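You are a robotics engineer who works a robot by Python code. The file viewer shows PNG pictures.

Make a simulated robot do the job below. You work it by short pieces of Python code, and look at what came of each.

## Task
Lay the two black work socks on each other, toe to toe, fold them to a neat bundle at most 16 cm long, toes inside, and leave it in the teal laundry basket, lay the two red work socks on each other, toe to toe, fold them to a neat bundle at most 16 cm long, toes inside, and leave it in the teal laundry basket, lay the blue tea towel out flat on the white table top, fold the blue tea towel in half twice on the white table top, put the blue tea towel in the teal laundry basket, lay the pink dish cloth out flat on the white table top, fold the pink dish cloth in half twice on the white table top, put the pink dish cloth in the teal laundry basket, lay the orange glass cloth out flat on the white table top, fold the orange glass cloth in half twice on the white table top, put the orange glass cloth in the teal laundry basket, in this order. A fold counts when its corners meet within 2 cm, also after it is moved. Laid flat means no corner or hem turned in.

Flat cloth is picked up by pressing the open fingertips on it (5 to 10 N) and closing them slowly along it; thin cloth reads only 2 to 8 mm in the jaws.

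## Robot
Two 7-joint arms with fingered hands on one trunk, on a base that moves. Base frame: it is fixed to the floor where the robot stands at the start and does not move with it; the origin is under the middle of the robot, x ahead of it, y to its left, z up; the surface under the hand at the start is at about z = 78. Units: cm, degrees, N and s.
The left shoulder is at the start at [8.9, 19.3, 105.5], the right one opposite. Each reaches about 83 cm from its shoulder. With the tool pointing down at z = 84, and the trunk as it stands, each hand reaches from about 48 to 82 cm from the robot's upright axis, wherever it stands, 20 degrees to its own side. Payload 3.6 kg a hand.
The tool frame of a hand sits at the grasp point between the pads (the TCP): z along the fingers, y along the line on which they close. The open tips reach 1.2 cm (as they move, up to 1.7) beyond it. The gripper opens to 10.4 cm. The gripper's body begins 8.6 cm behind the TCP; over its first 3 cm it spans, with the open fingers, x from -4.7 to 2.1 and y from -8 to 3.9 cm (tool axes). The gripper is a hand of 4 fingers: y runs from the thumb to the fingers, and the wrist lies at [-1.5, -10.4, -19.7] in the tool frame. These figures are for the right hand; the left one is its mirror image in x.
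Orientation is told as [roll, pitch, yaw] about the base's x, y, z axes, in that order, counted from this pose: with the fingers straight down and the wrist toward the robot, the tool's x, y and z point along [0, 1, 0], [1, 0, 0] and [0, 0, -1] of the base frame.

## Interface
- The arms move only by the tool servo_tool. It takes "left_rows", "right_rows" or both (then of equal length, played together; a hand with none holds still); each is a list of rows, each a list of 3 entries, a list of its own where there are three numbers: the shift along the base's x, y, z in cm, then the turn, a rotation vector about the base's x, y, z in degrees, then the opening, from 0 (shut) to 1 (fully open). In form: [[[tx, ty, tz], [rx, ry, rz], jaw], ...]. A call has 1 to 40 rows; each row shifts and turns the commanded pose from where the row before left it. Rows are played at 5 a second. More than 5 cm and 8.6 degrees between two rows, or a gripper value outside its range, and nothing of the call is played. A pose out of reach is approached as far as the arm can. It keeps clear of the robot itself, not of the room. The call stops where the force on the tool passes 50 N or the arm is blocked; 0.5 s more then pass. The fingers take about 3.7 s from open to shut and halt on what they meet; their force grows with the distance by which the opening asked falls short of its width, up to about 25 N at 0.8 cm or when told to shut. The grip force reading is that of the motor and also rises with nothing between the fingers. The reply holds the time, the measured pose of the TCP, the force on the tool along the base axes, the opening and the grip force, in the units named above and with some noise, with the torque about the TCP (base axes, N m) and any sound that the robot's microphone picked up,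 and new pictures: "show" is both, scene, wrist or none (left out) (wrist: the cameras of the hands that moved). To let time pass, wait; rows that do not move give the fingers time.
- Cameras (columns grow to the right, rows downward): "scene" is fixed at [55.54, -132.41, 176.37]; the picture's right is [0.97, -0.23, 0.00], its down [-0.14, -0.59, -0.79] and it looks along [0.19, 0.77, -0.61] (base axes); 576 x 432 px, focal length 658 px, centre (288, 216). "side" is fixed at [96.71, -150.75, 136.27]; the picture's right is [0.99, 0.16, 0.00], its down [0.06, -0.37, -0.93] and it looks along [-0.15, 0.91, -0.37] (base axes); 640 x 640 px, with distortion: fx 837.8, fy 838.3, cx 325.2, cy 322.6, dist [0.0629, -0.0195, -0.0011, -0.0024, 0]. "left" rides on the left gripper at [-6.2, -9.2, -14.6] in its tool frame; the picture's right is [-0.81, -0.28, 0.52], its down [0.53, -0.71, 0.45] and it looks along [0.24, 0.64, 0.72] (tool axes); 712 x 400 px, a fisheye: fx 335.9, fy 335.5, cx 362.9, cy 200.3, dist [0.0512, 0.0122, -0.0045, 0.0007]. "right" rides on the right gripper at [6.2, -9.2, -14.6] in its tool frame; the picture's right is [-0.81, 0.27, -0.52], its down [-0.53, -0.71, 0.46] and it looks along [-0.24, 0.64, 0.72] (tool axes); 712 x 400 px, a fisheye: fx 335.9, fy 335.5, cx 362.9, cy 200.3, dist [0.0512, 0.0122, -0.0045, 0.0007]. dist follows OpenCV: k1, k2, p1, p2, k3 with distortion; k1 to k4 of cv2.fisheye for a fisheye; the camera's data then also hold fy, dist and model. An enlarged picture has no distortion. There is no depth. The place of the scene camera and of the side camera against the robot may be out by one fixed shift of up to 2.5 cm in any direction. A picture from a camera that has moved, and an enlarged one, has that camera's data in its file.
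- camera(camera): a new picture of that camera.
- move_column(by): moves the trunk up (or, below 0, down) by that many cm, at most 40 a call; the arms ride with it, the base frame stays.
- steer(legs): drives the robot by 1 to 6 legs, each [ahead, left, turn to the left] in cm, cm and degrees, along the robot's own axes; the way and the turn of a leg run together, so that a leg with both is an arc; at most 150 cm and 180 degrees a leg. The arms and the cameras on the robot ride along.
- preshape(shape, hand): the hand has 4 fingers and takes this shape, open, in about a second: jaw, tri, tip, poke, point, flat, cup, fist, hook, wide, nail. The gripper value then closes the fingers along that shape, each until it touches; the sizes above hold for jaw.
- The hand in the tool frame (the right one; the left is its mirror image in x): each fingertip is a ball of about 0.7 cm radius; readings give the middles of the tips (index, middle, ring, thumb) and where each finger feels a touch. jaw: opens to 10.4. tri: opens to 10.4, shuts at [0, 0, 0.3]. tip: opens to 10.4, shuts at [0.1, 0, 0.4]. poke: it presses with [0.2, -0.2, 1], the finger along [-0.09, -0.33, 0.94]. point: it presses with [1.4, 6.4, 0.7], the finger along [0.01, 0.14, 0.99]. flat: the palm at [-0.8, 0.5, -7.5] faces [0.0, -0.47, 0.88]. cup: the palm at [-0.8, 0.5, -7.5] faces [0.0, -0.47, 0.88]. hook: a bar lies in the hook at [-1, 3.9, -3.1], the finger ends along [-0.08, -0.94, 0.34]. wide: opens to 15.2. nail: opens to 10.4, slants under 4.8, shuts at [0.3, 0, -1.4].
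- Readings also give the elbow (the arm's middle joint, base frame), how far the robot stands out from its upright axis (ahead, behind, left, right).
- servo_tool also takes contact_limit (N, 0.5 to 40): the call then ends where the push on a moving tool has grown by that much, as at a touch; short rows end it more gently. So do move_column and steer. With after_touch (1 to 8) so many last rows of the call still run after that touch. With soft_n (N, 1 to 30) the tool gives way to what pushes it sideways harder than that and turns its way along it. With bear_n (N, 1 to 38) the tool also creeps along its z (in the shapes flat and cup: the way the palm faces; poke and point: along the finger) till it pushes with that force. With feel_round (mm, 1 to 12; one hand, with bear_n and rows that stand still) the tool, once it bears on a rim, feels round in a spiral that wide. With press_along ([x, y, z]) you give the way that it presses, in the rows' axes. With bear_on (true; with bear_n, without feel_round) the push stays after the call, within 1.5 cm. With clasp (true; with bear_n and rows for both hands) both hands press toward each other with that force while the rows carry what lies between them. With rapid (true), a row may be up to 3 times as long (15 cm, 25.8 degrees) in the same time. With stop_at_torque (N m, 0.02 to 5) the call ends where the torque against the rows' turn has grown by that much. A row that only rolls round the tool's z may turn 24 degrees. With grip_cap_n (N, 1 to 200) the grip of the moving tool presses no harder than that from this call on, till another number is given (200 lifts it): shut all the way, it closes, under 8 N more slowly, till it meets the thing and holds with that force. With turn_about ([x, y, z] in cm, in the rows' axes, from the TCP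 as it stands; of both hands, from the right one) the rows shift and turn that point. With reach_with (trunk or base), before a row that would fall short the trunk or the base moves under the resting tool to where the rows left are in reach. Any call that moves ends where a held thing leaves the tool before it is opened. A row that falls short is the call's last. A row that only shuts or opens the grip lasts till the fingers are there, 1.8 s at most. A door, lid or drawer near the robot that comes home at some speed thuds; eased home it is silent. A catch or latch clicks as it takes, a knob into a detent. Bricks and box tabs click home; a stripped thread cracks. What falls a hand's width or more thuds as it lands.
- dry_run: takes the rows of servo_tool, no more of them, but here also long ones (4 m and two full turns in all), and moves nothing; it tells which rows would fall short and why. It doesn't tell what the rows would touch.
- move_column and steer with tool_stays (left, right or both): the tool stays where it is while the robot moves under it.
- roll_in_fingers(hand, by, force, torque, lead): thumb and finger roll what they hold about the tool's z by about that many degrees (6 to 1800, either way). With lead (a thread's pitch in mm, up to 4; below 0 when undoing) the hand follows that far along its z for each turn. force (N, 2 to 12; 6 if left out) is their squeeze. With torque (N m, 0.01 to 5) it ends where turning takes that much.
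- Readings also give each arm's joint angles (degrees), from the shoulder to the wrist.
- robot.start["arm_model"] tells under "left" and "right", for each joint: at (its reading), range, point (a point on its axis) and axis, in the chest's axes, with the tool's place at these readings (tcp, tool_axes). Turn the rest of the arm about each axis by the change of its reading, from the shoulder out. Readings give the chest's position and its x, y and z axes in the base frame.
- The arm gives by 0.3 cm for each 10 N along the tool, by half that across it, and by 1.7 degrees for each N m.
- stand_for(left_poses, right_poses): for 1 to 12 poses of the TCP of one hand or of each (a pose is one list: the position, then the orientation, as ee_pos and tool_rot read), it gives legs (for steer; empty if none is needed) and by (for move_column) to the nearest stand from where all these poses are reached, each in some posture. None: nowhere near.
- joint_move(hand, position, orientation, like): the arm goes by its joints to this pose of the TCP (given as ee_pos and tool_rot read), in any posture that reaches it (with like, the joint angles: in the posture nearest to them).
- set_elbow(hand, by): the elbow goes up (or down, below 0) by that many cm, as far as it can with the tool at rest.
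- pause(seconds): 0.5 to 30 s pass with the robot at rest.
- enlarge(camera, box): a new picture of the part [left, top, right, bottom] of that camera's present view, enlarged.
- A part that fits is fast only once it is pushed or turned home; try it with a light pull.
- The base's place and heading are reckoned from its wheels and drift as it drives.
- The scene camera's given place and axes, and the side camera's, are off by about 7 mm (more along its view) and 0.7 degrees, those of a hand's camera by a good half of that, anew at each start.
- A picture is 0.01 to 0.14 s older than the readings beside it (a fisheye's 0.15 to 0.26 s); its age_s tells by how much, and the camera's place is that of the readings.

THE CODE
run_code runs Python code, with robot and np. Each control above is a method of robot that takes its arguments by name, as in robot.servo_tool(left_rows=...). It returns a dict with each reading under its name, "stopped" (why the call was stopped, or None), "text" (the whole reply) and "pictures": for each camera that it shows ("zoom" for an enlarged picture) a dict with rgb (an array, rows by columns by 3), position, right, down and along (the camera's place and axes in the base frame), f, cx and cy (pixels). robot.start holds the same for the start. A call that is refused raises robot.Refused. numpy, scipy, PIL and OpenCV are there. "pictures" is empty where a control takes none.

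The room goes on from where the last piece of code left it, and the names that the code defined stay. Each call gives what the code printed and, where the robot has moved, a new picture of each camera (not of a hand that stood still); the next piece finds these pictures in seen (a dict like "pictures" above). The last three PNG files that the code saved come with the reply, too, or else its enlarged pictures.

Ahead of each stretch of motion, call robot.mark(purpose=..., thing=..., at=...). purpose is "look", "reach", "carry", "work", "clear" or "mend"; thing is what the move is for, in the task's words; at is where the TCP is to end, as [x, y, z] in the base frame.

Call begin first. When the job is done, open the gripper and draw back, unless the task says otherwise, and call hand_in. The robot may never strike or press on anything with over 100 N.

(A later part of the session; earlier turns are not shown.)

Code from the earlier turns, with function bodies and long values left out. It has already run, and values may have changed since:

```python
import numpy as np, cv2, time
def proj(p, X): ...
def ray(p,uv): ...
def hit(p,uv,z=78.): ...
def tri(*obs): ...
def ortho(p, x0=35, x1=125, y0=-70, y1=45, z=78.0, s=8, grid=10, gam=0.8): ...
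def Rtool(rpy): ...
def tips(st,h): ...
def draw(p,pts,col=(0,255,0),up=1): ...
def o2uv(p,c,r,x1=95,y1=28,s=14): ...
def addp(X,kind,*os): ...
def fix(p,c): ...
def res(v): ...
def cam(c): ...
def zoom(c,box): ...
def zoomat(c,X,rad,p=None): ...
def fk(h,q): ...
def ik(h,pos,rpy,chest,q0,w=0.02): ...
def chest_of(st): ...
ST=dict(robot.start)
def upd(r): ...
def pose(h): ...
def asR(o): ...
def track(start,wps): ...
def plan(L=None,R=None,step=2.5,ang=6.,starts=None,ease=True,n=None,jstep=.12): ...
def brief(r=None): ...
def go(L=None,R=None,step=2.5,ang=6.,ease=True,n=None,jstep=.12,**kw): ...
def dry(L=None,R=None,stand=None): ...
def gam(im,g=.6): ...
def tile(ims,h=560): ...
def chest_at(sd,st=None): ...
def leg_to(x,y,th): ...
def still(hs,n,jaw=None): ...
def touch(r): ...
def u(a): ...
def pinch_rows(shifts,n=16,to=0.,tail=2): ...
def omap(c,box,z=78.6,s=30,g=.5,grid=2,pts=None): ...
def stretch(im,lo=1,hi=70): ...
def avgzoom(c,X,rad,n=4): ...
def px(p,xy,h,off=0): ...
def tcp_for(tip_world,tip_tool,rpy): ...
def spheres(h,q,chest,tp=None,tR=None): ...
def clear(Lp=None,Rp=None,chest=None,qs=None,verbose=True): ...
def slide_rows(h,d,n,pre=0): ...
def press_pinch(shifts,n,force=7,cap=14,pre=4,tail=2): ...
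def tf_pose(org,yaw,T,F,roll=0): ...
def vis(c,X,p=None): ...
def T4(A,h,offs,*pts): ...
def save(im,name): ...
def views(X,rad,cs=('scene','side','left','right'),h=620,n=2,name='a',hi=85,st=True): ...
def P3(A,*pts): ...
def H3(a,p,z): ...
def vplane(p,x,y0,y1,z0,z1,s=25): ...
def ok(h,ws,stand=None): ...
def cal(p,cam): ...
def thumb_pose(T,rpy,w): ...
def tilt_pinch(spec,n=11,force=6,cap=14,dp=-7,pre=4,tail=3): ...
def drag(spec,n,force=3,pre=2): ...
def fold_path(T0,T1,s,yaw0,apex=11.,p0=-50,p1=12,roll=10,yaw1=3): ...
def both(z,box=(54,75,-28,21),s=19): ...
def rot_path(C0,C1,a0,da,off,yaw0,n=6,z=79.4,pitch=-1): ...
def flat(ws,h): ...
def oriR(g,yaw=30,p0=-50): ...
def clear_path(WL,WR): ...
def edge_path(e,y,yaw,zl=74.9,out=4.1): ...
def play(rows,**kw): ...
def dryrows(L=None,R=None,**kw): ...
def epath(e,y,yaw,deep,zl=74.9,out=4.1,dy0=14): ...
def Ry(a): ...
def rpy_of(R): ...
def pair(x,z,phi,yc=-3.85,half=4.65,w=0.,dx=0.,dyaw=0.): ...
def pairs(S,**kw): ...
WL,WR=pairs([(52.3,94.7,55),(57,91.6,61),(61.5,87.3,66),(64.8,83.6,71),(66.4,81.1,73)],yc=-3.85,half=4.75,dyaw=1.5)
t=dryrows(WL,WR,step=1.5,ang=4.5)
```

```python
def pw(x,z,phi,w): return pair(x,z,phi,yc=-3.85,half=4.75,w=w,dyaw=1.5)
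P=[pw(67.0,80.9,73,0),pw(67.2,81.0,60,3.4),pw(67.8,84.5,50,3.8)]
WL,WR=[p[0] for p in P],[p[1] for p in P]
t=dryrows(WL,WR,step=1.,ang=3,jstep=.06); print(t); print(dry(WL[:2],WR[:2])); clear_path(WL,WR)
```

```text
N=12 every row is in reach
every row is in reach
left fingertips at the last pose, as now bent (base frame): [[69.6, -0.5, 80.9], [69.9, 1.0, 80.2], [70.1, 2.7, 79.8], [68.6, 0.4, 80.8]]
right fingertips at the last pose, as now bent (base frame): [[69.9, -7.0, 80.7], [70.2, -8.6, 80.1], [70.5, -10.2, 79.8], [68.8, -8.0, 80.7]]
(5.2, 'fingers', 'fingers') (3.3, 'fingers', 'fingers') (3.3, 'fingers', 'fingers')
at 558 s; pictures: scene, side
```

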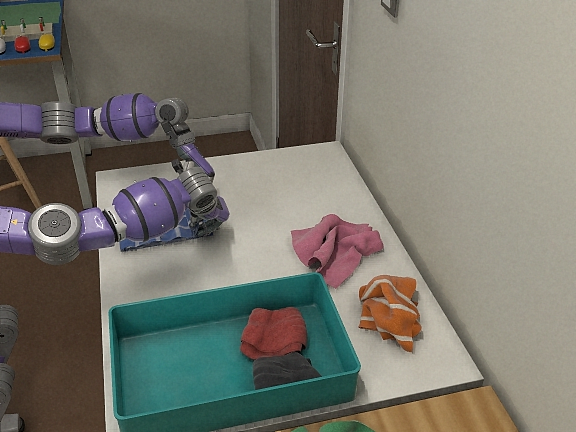

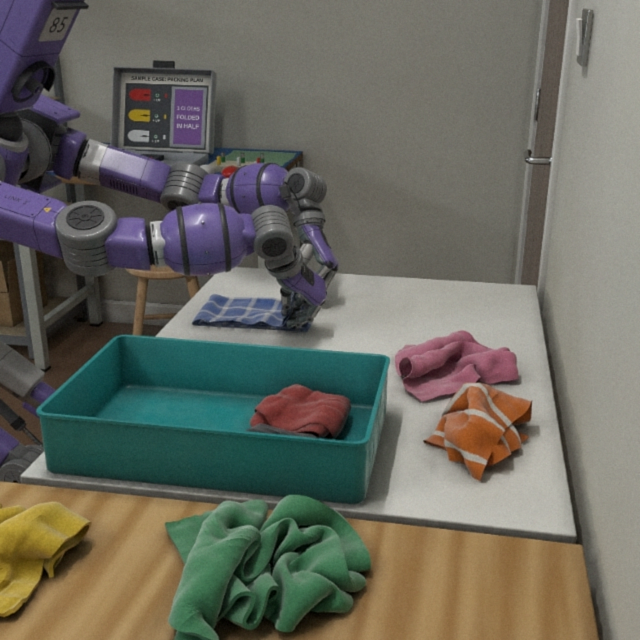

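```python
robot.mark(purpose='clear',thing='blue tea towel',at=[float(x) for x in WR[-1][0]])
r=go(L=WL[:2],R=WR[:2],step=.7,ang=2.5,jstep=.05); touch(r)
save(both(79.3,(58,76,-16,8),s=36),'a')
A=views([67,-6,80],8,name='b',st=False,cs=('scene','side'))
```

```text
t=560.5 stopped=None
 L pos[69.47, 0.35, 81.03] rot[-26.9, 5.2, -17.8] F[0.1, 0.2, 0.2] w=3.44 gf=0.1 elbow[37.5, 22.8, 93.8]
 R pos[69.73, -7.82, 80.98] rot[27.0, 5.5, 20.9] F[0.4, -0.8, -0.5] w=3.35 gf=0.1 elbow[38.2, -30.9, 98.1]
   left_fingertips: [[-0.5, 2.42, 0.38], [1.1, 2.36, 0.4], [2.82, 2.32, 0.0], [-0.01, -2.53, 0.31]]
   right_fingertips: [[0.61, 2.43, 0.44], [-1.07, 2.33, 0.41], [-2.65, 2.34, -0.01], [-0.16, -2.52, 0.29]]
at 560 s; pictures: scene, right, left, side, a.png, b.png
```

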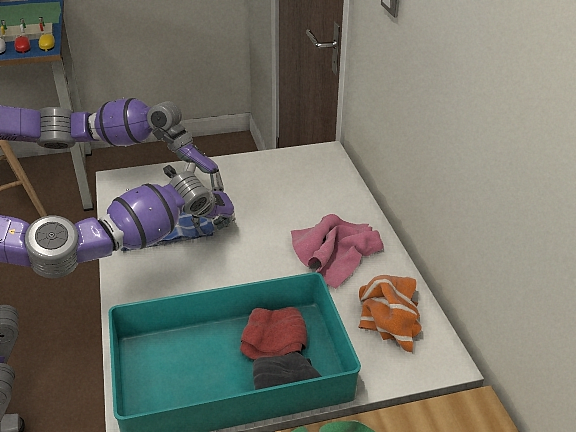

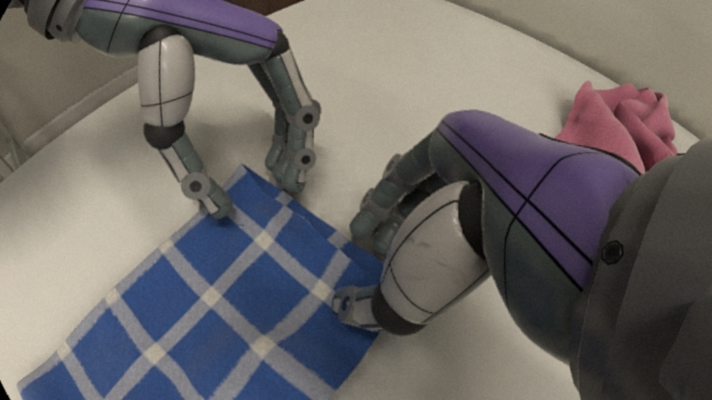

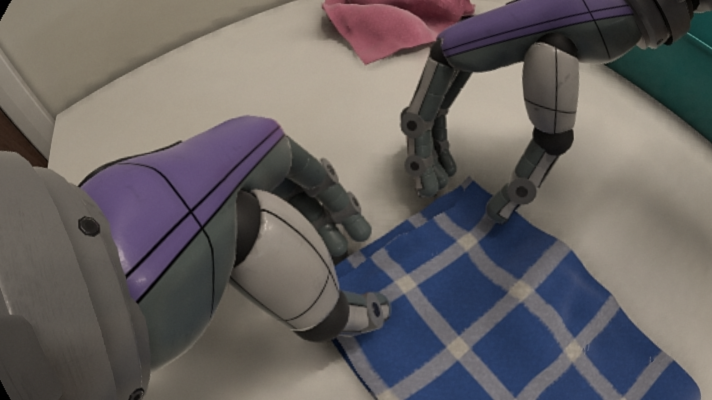

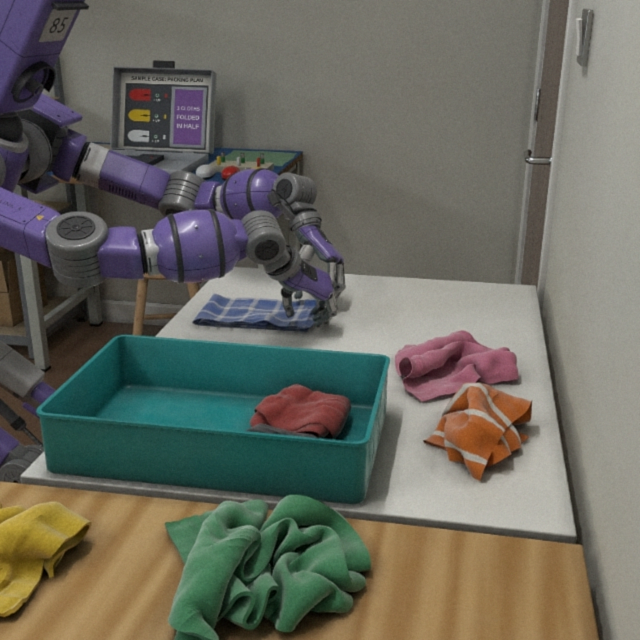

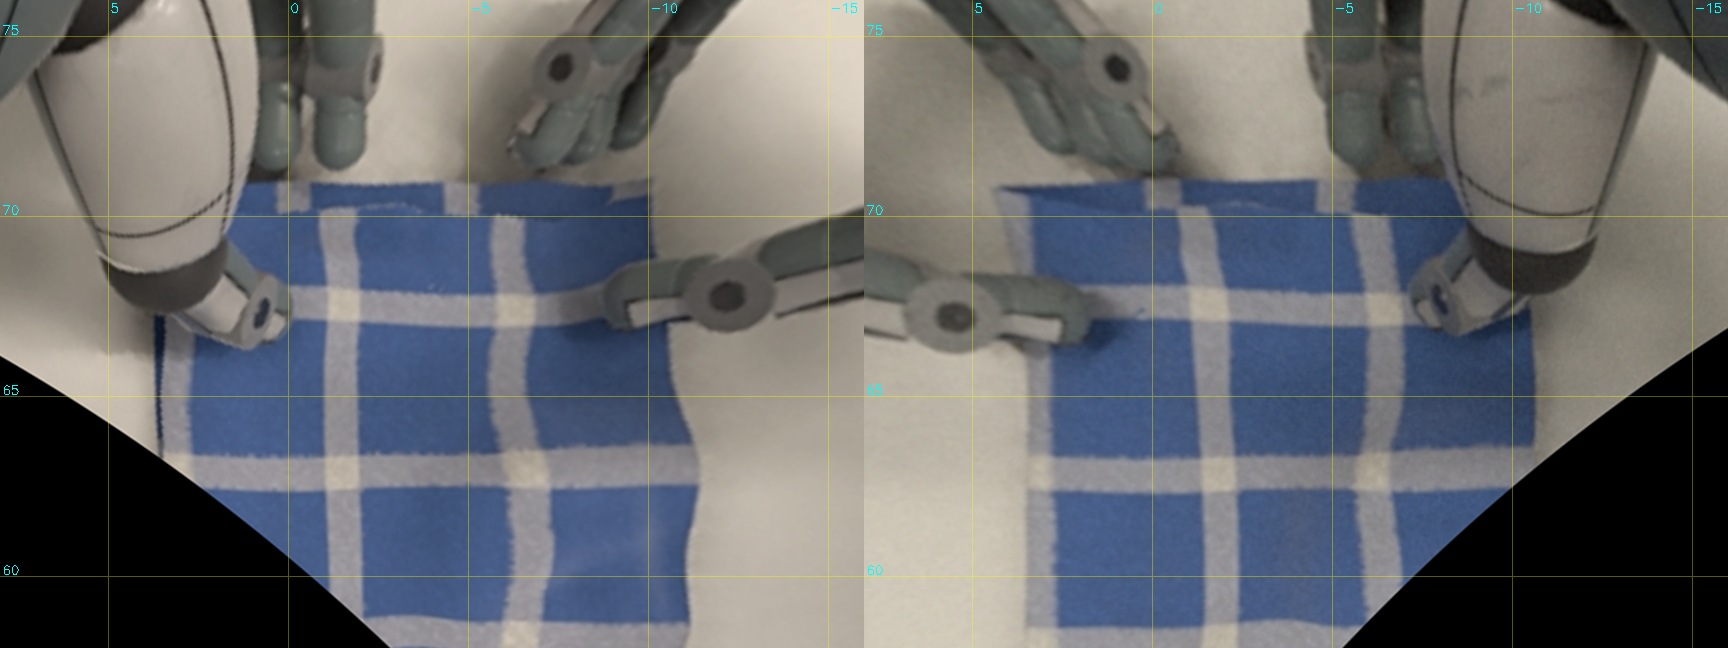

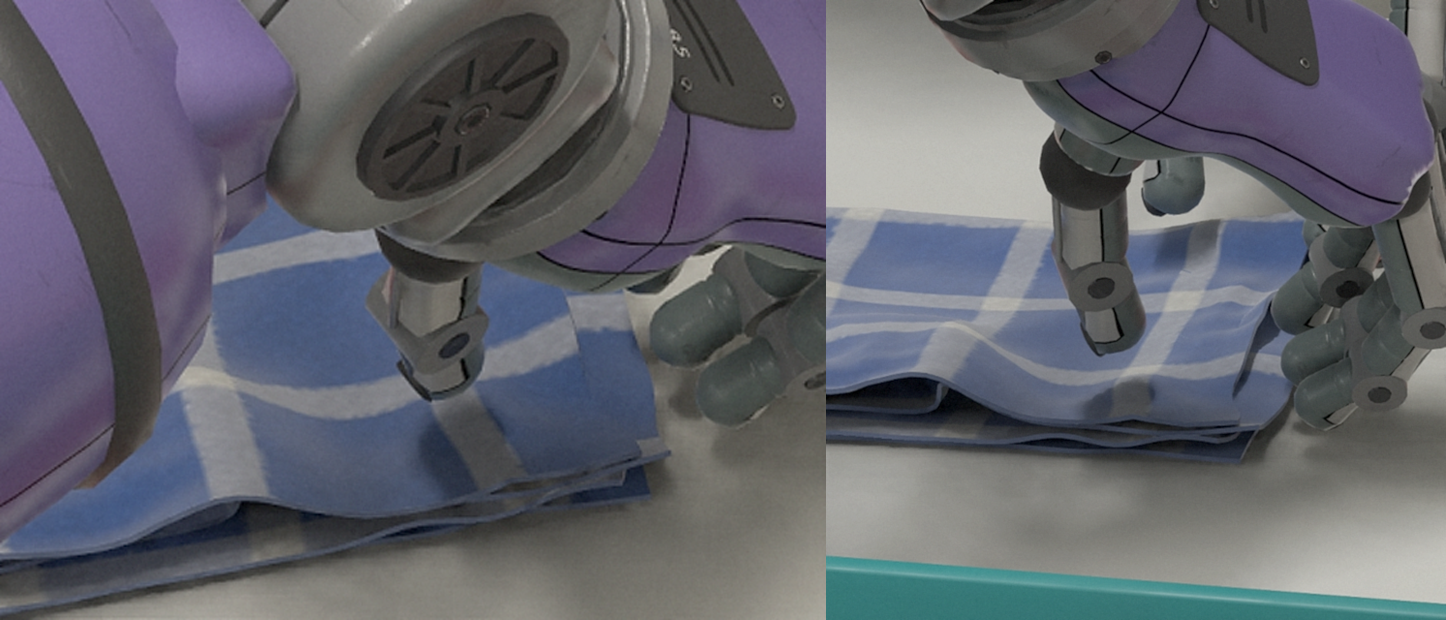

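```python
im1=omap('scene',(42,92,-68,-32),z=78.5,s=18,g=.7,grid=2); im2=omap('scene',(42,92,-68,-32),z=87,s=18,g=.7,grid=2)
save(np.hstack([im1,im2]),'a')
```

```text
at 560 s; pictures: a.png
```

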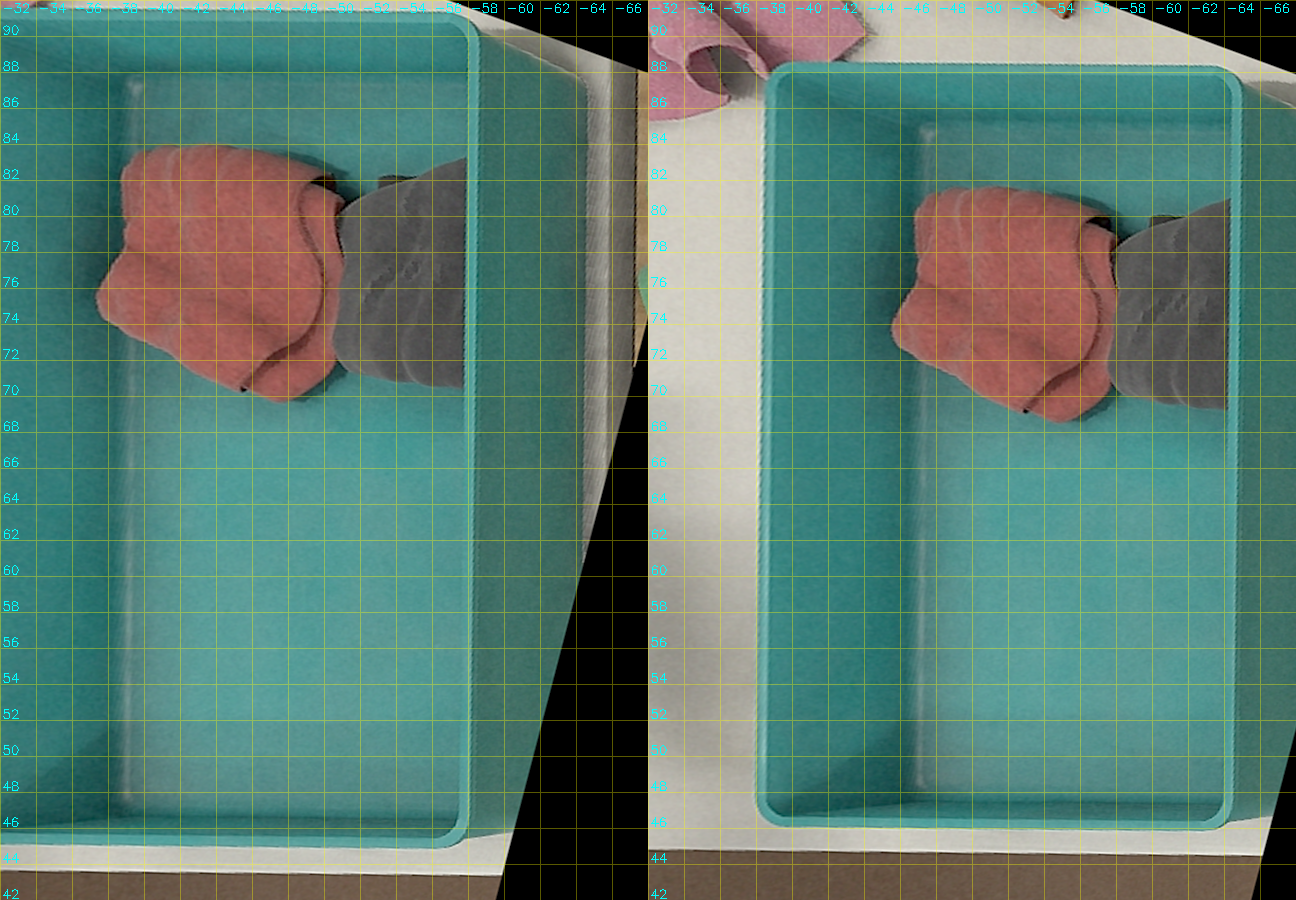

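```python
def spin(C0,C1,yaw0,da,n=8,z=79.9,pitch=-1,late=2.):
    return [(np.r_[np.array(C0)+(np.array(C1)-np.array(C0))*(i/n)**late,z],[0,pitch,yaw0+da*i/n],None) for i in range(n+1)]
park=((48,-24,88),[0,-20,35],.5)
for y0 in (-135,-125,-115,-105):
    S=spin((59.7,-3.8),(52.5,-3.6),y0,179)
    pre=[((69,1,85),[-15,0,-25],.45),((64,0,85),[0,-1,y0/2-10],.6)]
    Lw=pre+S; Rw=[((69,-9,85),[15,0,25],.45),((58,-20,88),[0,-10,30],.5)]+[park]*len(S)
    print(y0,[l[:230] for l in dry(Lw,Rw).split('\n') if 'fingertips' not in l])
```

```text
-135 ['left hand would fall short: row 3 (row 3: the arm is stretched; short by 0.6 cm and 5.0 degrees; another posture of the arm reaches the last pose; with reach_with the robot looks for a place from which the rows are in reach)']
-125 ['every row is in reach']
-115 ['every row is in reach']
-105 ['every row is in reach']
at 560 s; pictures: scene, side
```

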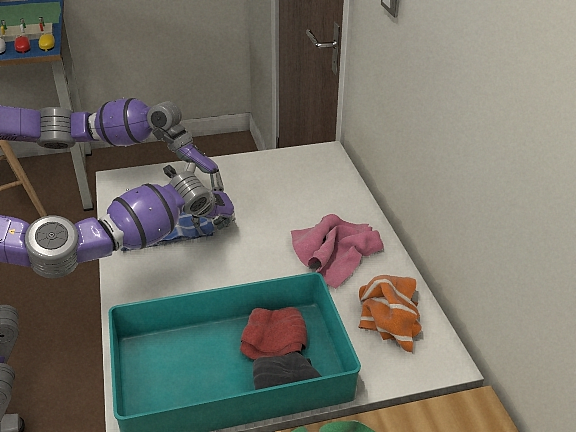

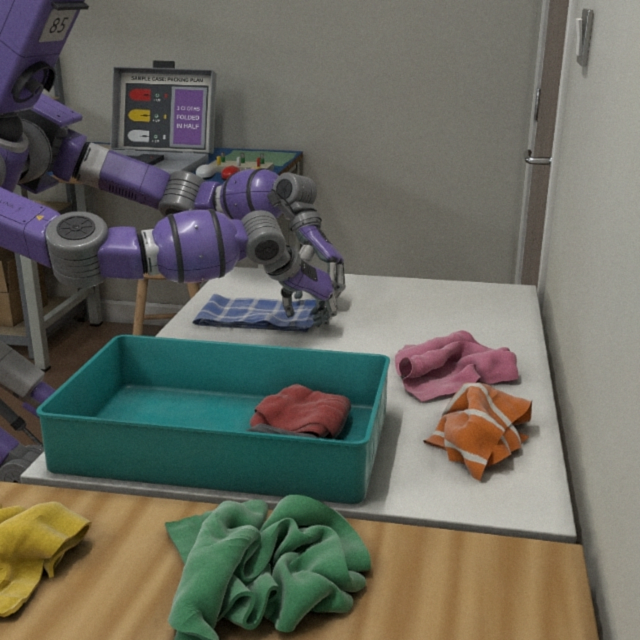

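```python
SP=spin((59.7,-3.8),(52.6,-3.6),-120,179)
Lw=[((69.8,1,84.5),[-20,0,-22],.38),((65,0,86),[0,-1,-70],.6),(SP[0][0]+[0,0,4],SP[0][1],.77)]
Rw=[((70,-9,84.5),[20,0,24],.38),((59,-19,87),[0,-10,30],.5),((49,-22,86),[0,-20,38],.48)]
t=dryrows(Lw,Rw,step=2.5,ang=7); print(t); clear_path(Lw,Rw)
if 'every row' in t:
    robot.mark(purpose='clear',thing='blue tea towel',at=[float(x) for x in Lw[-1][0]])
    r=go(L=Lw,R=Rw,step=2.5,ang=7)
    A=views([60,-5,79],13,name='b',st=False,cs=('scene','side','right'))
    B=views([70,-10,79],3.5,name='c',st=False,cs=('scene','side','right'))
```

```text
N=18 every row is in reach
(4.3, 'fingers', 'fingers') (8.7, 'fingers', 'fingers') (8.1, 'fingers', 'fingers') 
t=564.4 stopped=None
 L pos[59.7, -3.85, 83.97] rot[-0.1, -0.9, -119.9] F[-0.1, 0.2, -0.1] w=7.85 gf=0.0 elbow[39.9, 15.8, 99.5]
 R pos[48.92, -22.03, 86.06] rot[0.2, -19.9, 37.6] F[-0.5, -0.7, 0.7] w=5.08 gf=0.1 elbow[15.6, -53.0, 103.0]
at 564 s; pictures: scene, right, left, side, b.png, c.png
```

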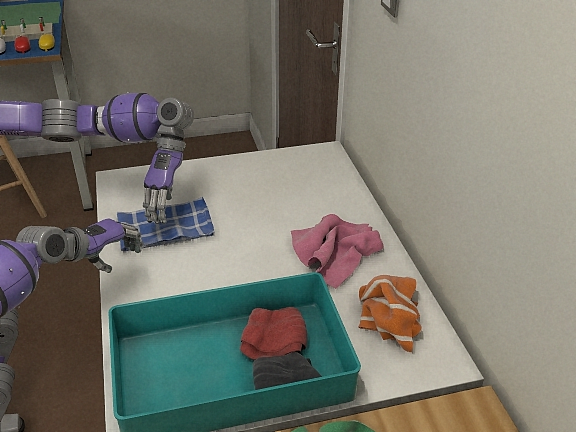

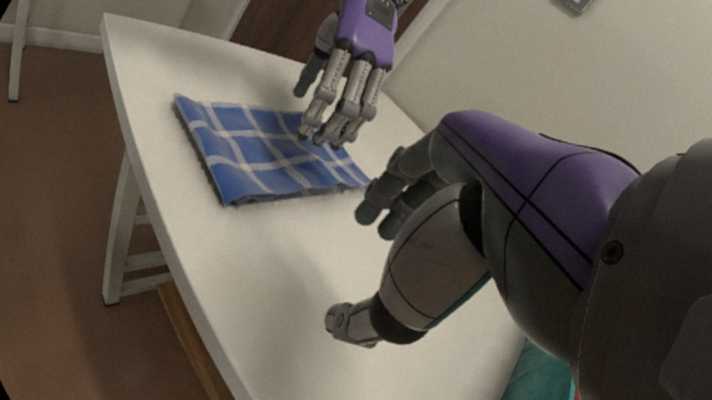

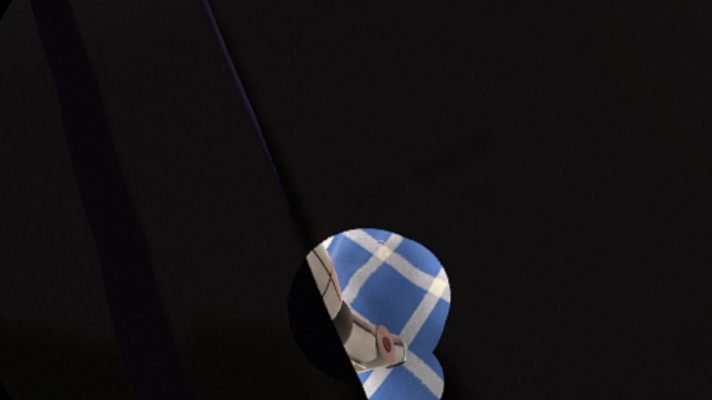

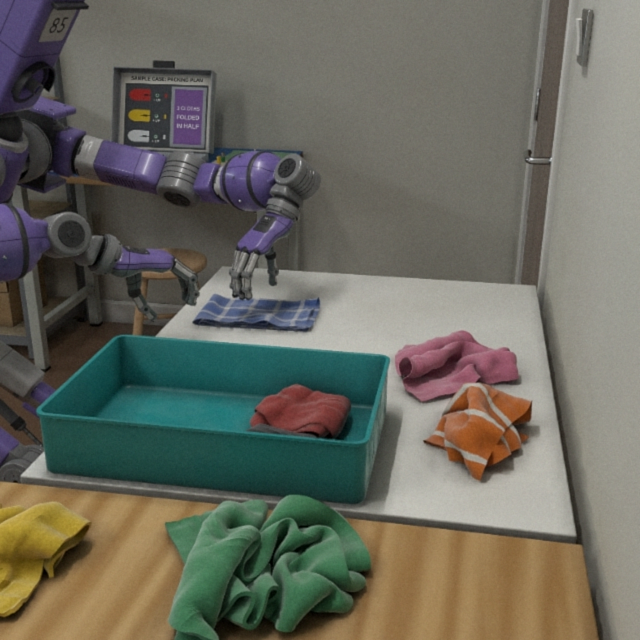

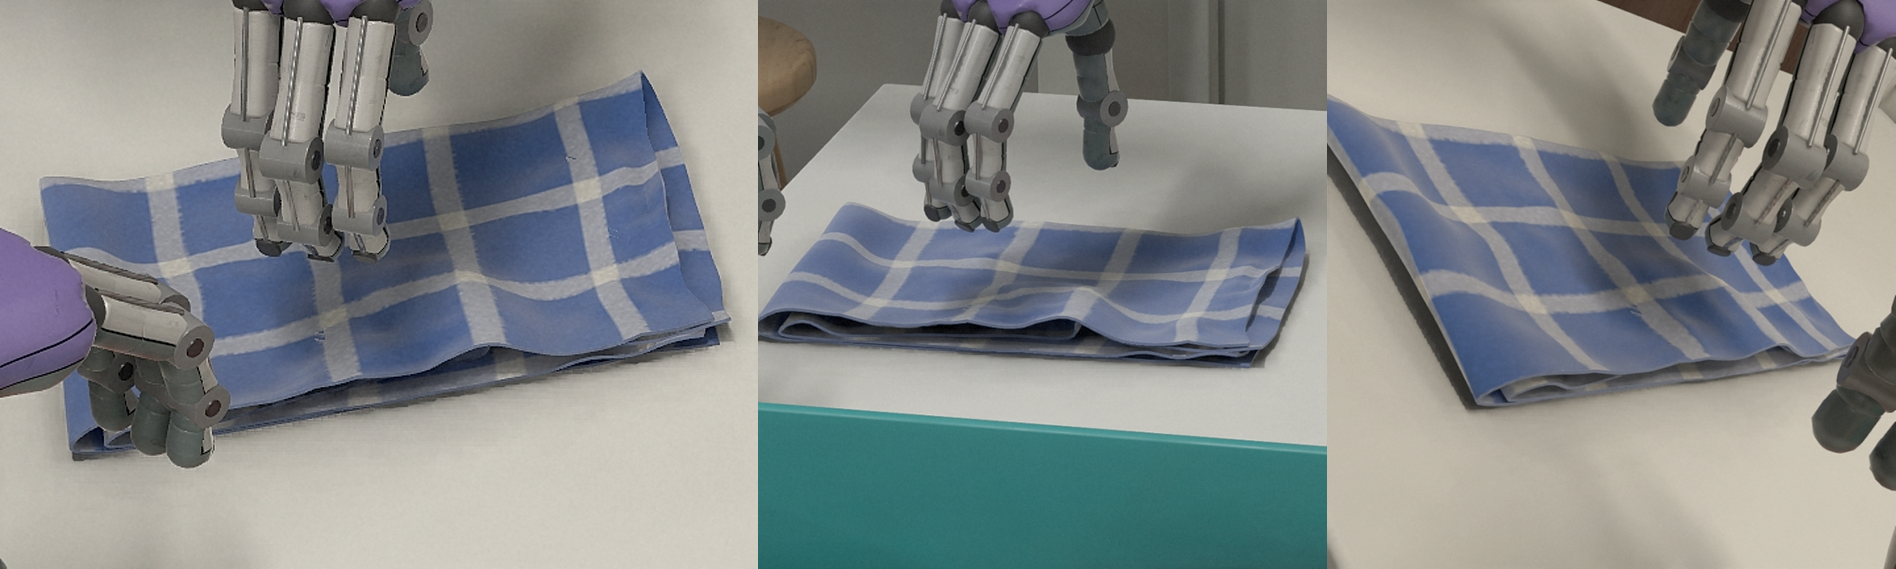

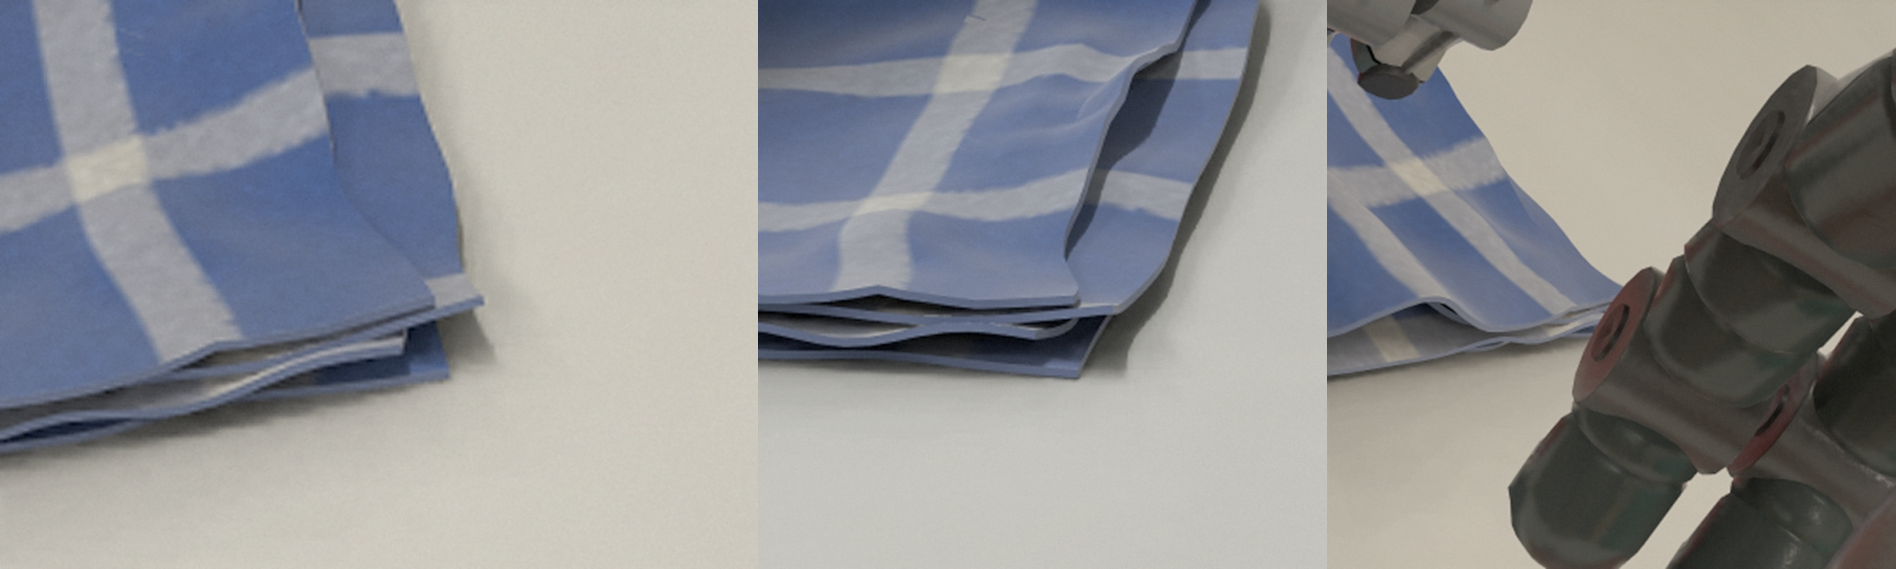

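```python
for n_,a,b in (('L1',(448,377),(1080,377)),('L2',(403,350),(1060,335)),('L3',(483,300),(1117,310)),('L4',(436,305),(1080,300))): print(n_,P3(B,a,b,None))
robot.mark(purpose='work',thing='blue tea towel',at=[float(x) for x in SP[-1][0]])
r=go(L=[(SP[0][0]-[0,0,.15],None,None)],step=1.3)
r=play(still(['left'],3),bear_n=2.5); brief()
t=dryrows(flat(SP[1:5],'left'),None,step=1,ang=5); print(t)
r=go(L=flat(SP[1:5],'left'),step=1.,ang=5,bear_n=2.5); touch(r)
A=views([58,-4,79],14,name='b',st=False,cs=('scene','side','right'))
```

```text
L1 (array([ 70.61, -10.52,  77.91]), [0.01, 0.01])
L2 (array([ 70.22, -10.31,  78.33]), [0.11, 0.11])
L3 (array([ 71.09, -10.41,  78.85]), [0.01, 0.01])
L4 (array([ 70.57, -10.45,  78.95]), [0.04, 0.04])
t=565.8 stopped=None
 L pos[59.7, -3.84, 79.63] rot[-0.2, -1.0, -119.7] F[-0.1, 0.1, 0.1] w=7.85 gf=0.1 elbow[39.5, 15.4, 97.6]
 R pos[48.94, -22.03, 86.05] rot[-0.2, -20.2, 37.7] F[-0.4, -0.7, 0.6] w=5.08 gf=0.1 elbow[15.5, -53.0, 103.0]
t=566.6 stopped=None
 L pos[59.7, -3.85, 79.48] rot[-0.1, -1.0, -119.7] F[-0.1, 0.3, 2.1] w=7.83 gf=0.1 elbow[39.5, 15.3, 97.6]
 R pos[48.92, -22.03, 86.06] rot[-0.2, -20.2, 37.7] F[-0.4, -0.6, 0.7] w=5.08 gf=0.1 elbow[15.5, -53.0, 103.0]
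N=20 every row is in reach
t=571.1 stopped=None
 L pos[57.94, -3.73, 79.48] rot[0.2, -1.1, -30.7] F[0.7, 0.1, 2.4] w=6.28 gf=0.2 elbow[33.3, 24.0, 87.3]
 R pos[48.92, -22.03, 86.06] rot[-0.2, -20.2, 37.7] F[-0.4, -0.5, 0.5] w=5.08 gf=0.0 elbow[15.5, -53.0, 103.0]
   left_fingertips: [[-0.56, 3.65, 0.42], [1.05, 3.77, 0.51], [2.78, 3.18, 0.03], [0.07, -4.01, 0.34]]
   right_fingertips: [[0.55, 3.23, 0.42], [-1.03, 3.2, 0.48], [-2.78, 3.32, 0.0], [-0.04, -3.3, 0.31]]
at 571 s; pictures: scene, left, side, b.png
```

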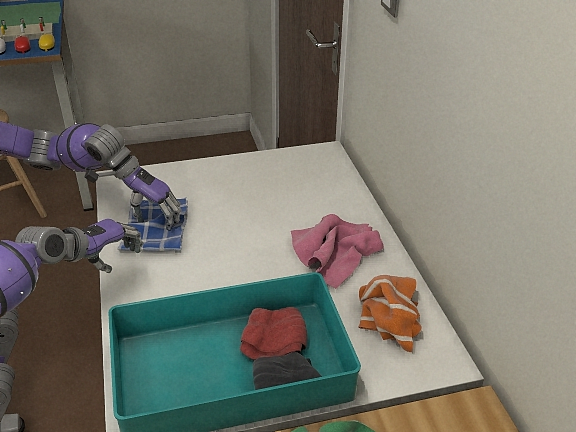

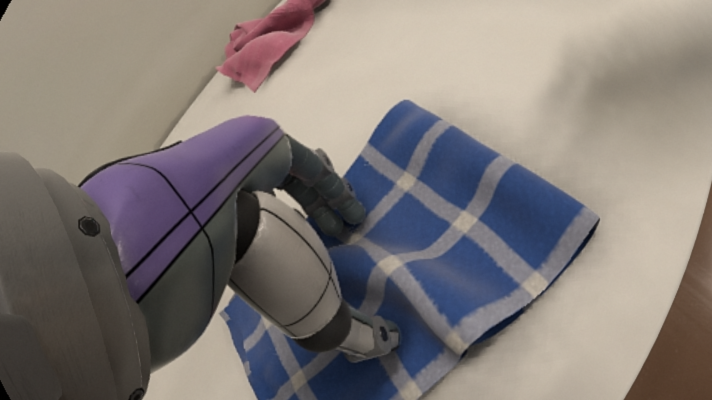

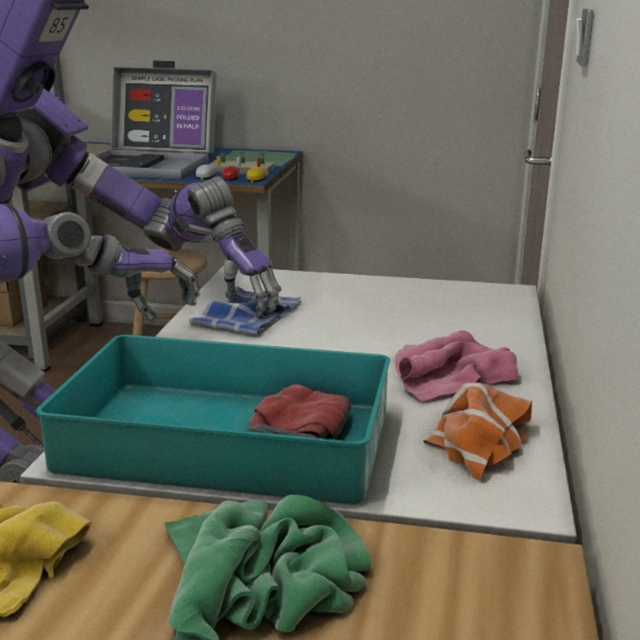

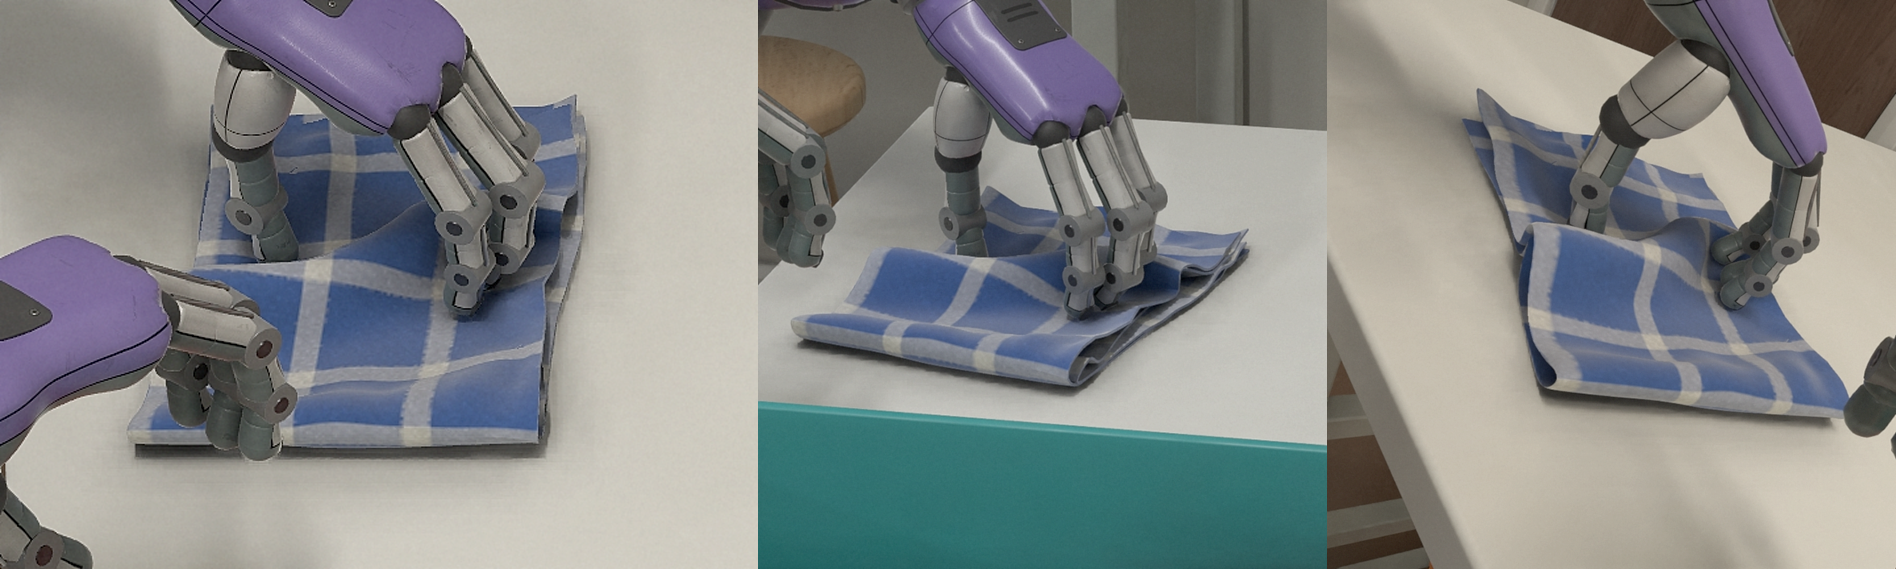

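```python
Lw=[(w[0],w[1],j) for w,j in zip(flat(SP[5:],'left'),(.80,.80,.81,.81))]
t=dryrows(Lw,None,step=.8,ang=4.5); print(t)
r=go(L=Lw,step=.8,ang=4.5,bear_n=2); touch(r)
A=views([51,-4,79],14,name='b',st=False,cs=('scene','side','right'))
print([a['off'] for a in A],A[0]['h'])
```

```text
N=22 every row is in reach
t=576.0 stopped=None
 L pos[52.66, -3.58, 79.4] rot[-0.3, -1.2, 59.0] F[0.8, 0.2, 4.1] w=8.41 gf=0.0 elbow[24.3, 1.7, 85.1]
 R pos[48.9, -22.0, 85.99] rot[-0.1, -20.2, 37.8] F[-0.5, -0.7, 1.1] w=5.08 gf=0.1 elbow[15.6, -52.8, 104.7]
   left_fingertips: [[-0.59, 4.88, 0.42], [1.1, 4.92, 0.41], [2.82, 4.99, 0.09], [-0.03, -5.0, 0.29]]
   right_fingertips: [[0.55, 3.23, 0.42], [-1.03, 3.2, 0.48], [-2.78, 3.32, 0.0], [-0.04, -3.3, 0.31]]
[np.int64(0), np.int64(758), np.int64(1327)] 569
at 576 s; pictures: scene, left, side, b.png
```

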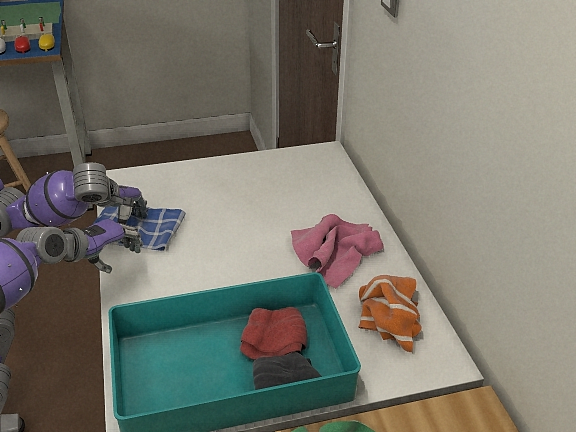

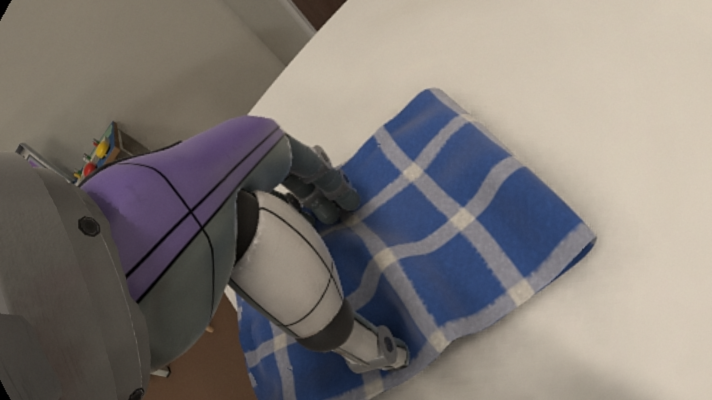

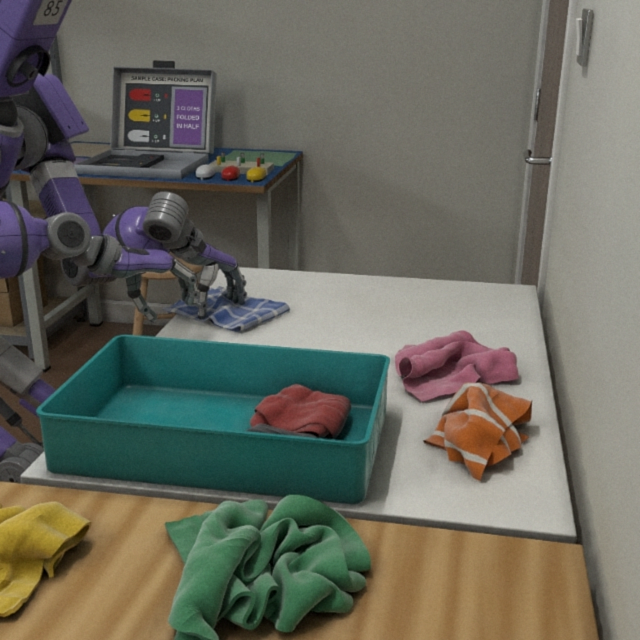

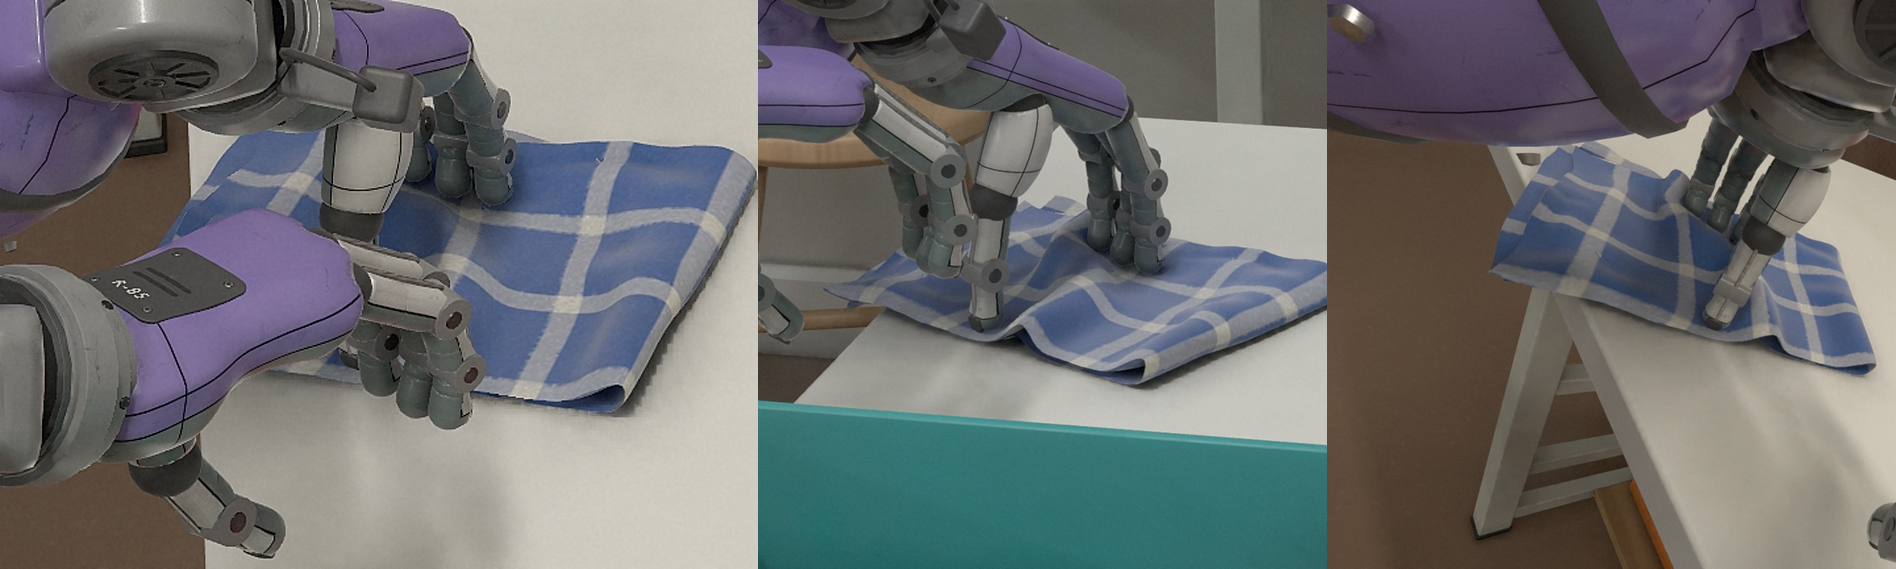

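```python
print(r['text'].split('right_elbow')[1][:300])
B=views([44,-2,78.6],9,name='c',st=False,cs=('scene','side','right'))
print([a['off'] for a in B],B[0]['h'])
save(np.hstack([ortho(cam(c),38,68,-16,10,z=78.9,s=24,grid=2,gam=.8) for c in ('right','left')]+[omap('scene',(38,68,-16,10),z=78.9,s=24,g=.8,grid=2)]),'a')
print(tips(ST,'left').round(2))
```

```text
: [15.6, -52.8, 104.7]
left joints allow a turn about the tool's z of: [280.0, -40.0]
trunk travel left (down, up): [-28.5, 25.1]
robot x, y, heading: [0.31, -3.11, -0.2]
stands out: [57.0, 28.0, 26.0, 56.0]
chest position: [6.94, -3.21, 109.41]
chest axes: [[0.8332, -0.0064, -0.5529], [0.0077, 1.0,
[np.int64(0), np.int64(758), np.int64(1327)] 569
[[55.68  0.3  79.09]
 [54.26  1.21 79.09]
 [52.81  2.15 79.4 ]
 [50.12 -7.88 79.01]]
at 576 s; pictures: c.png, a.png
```

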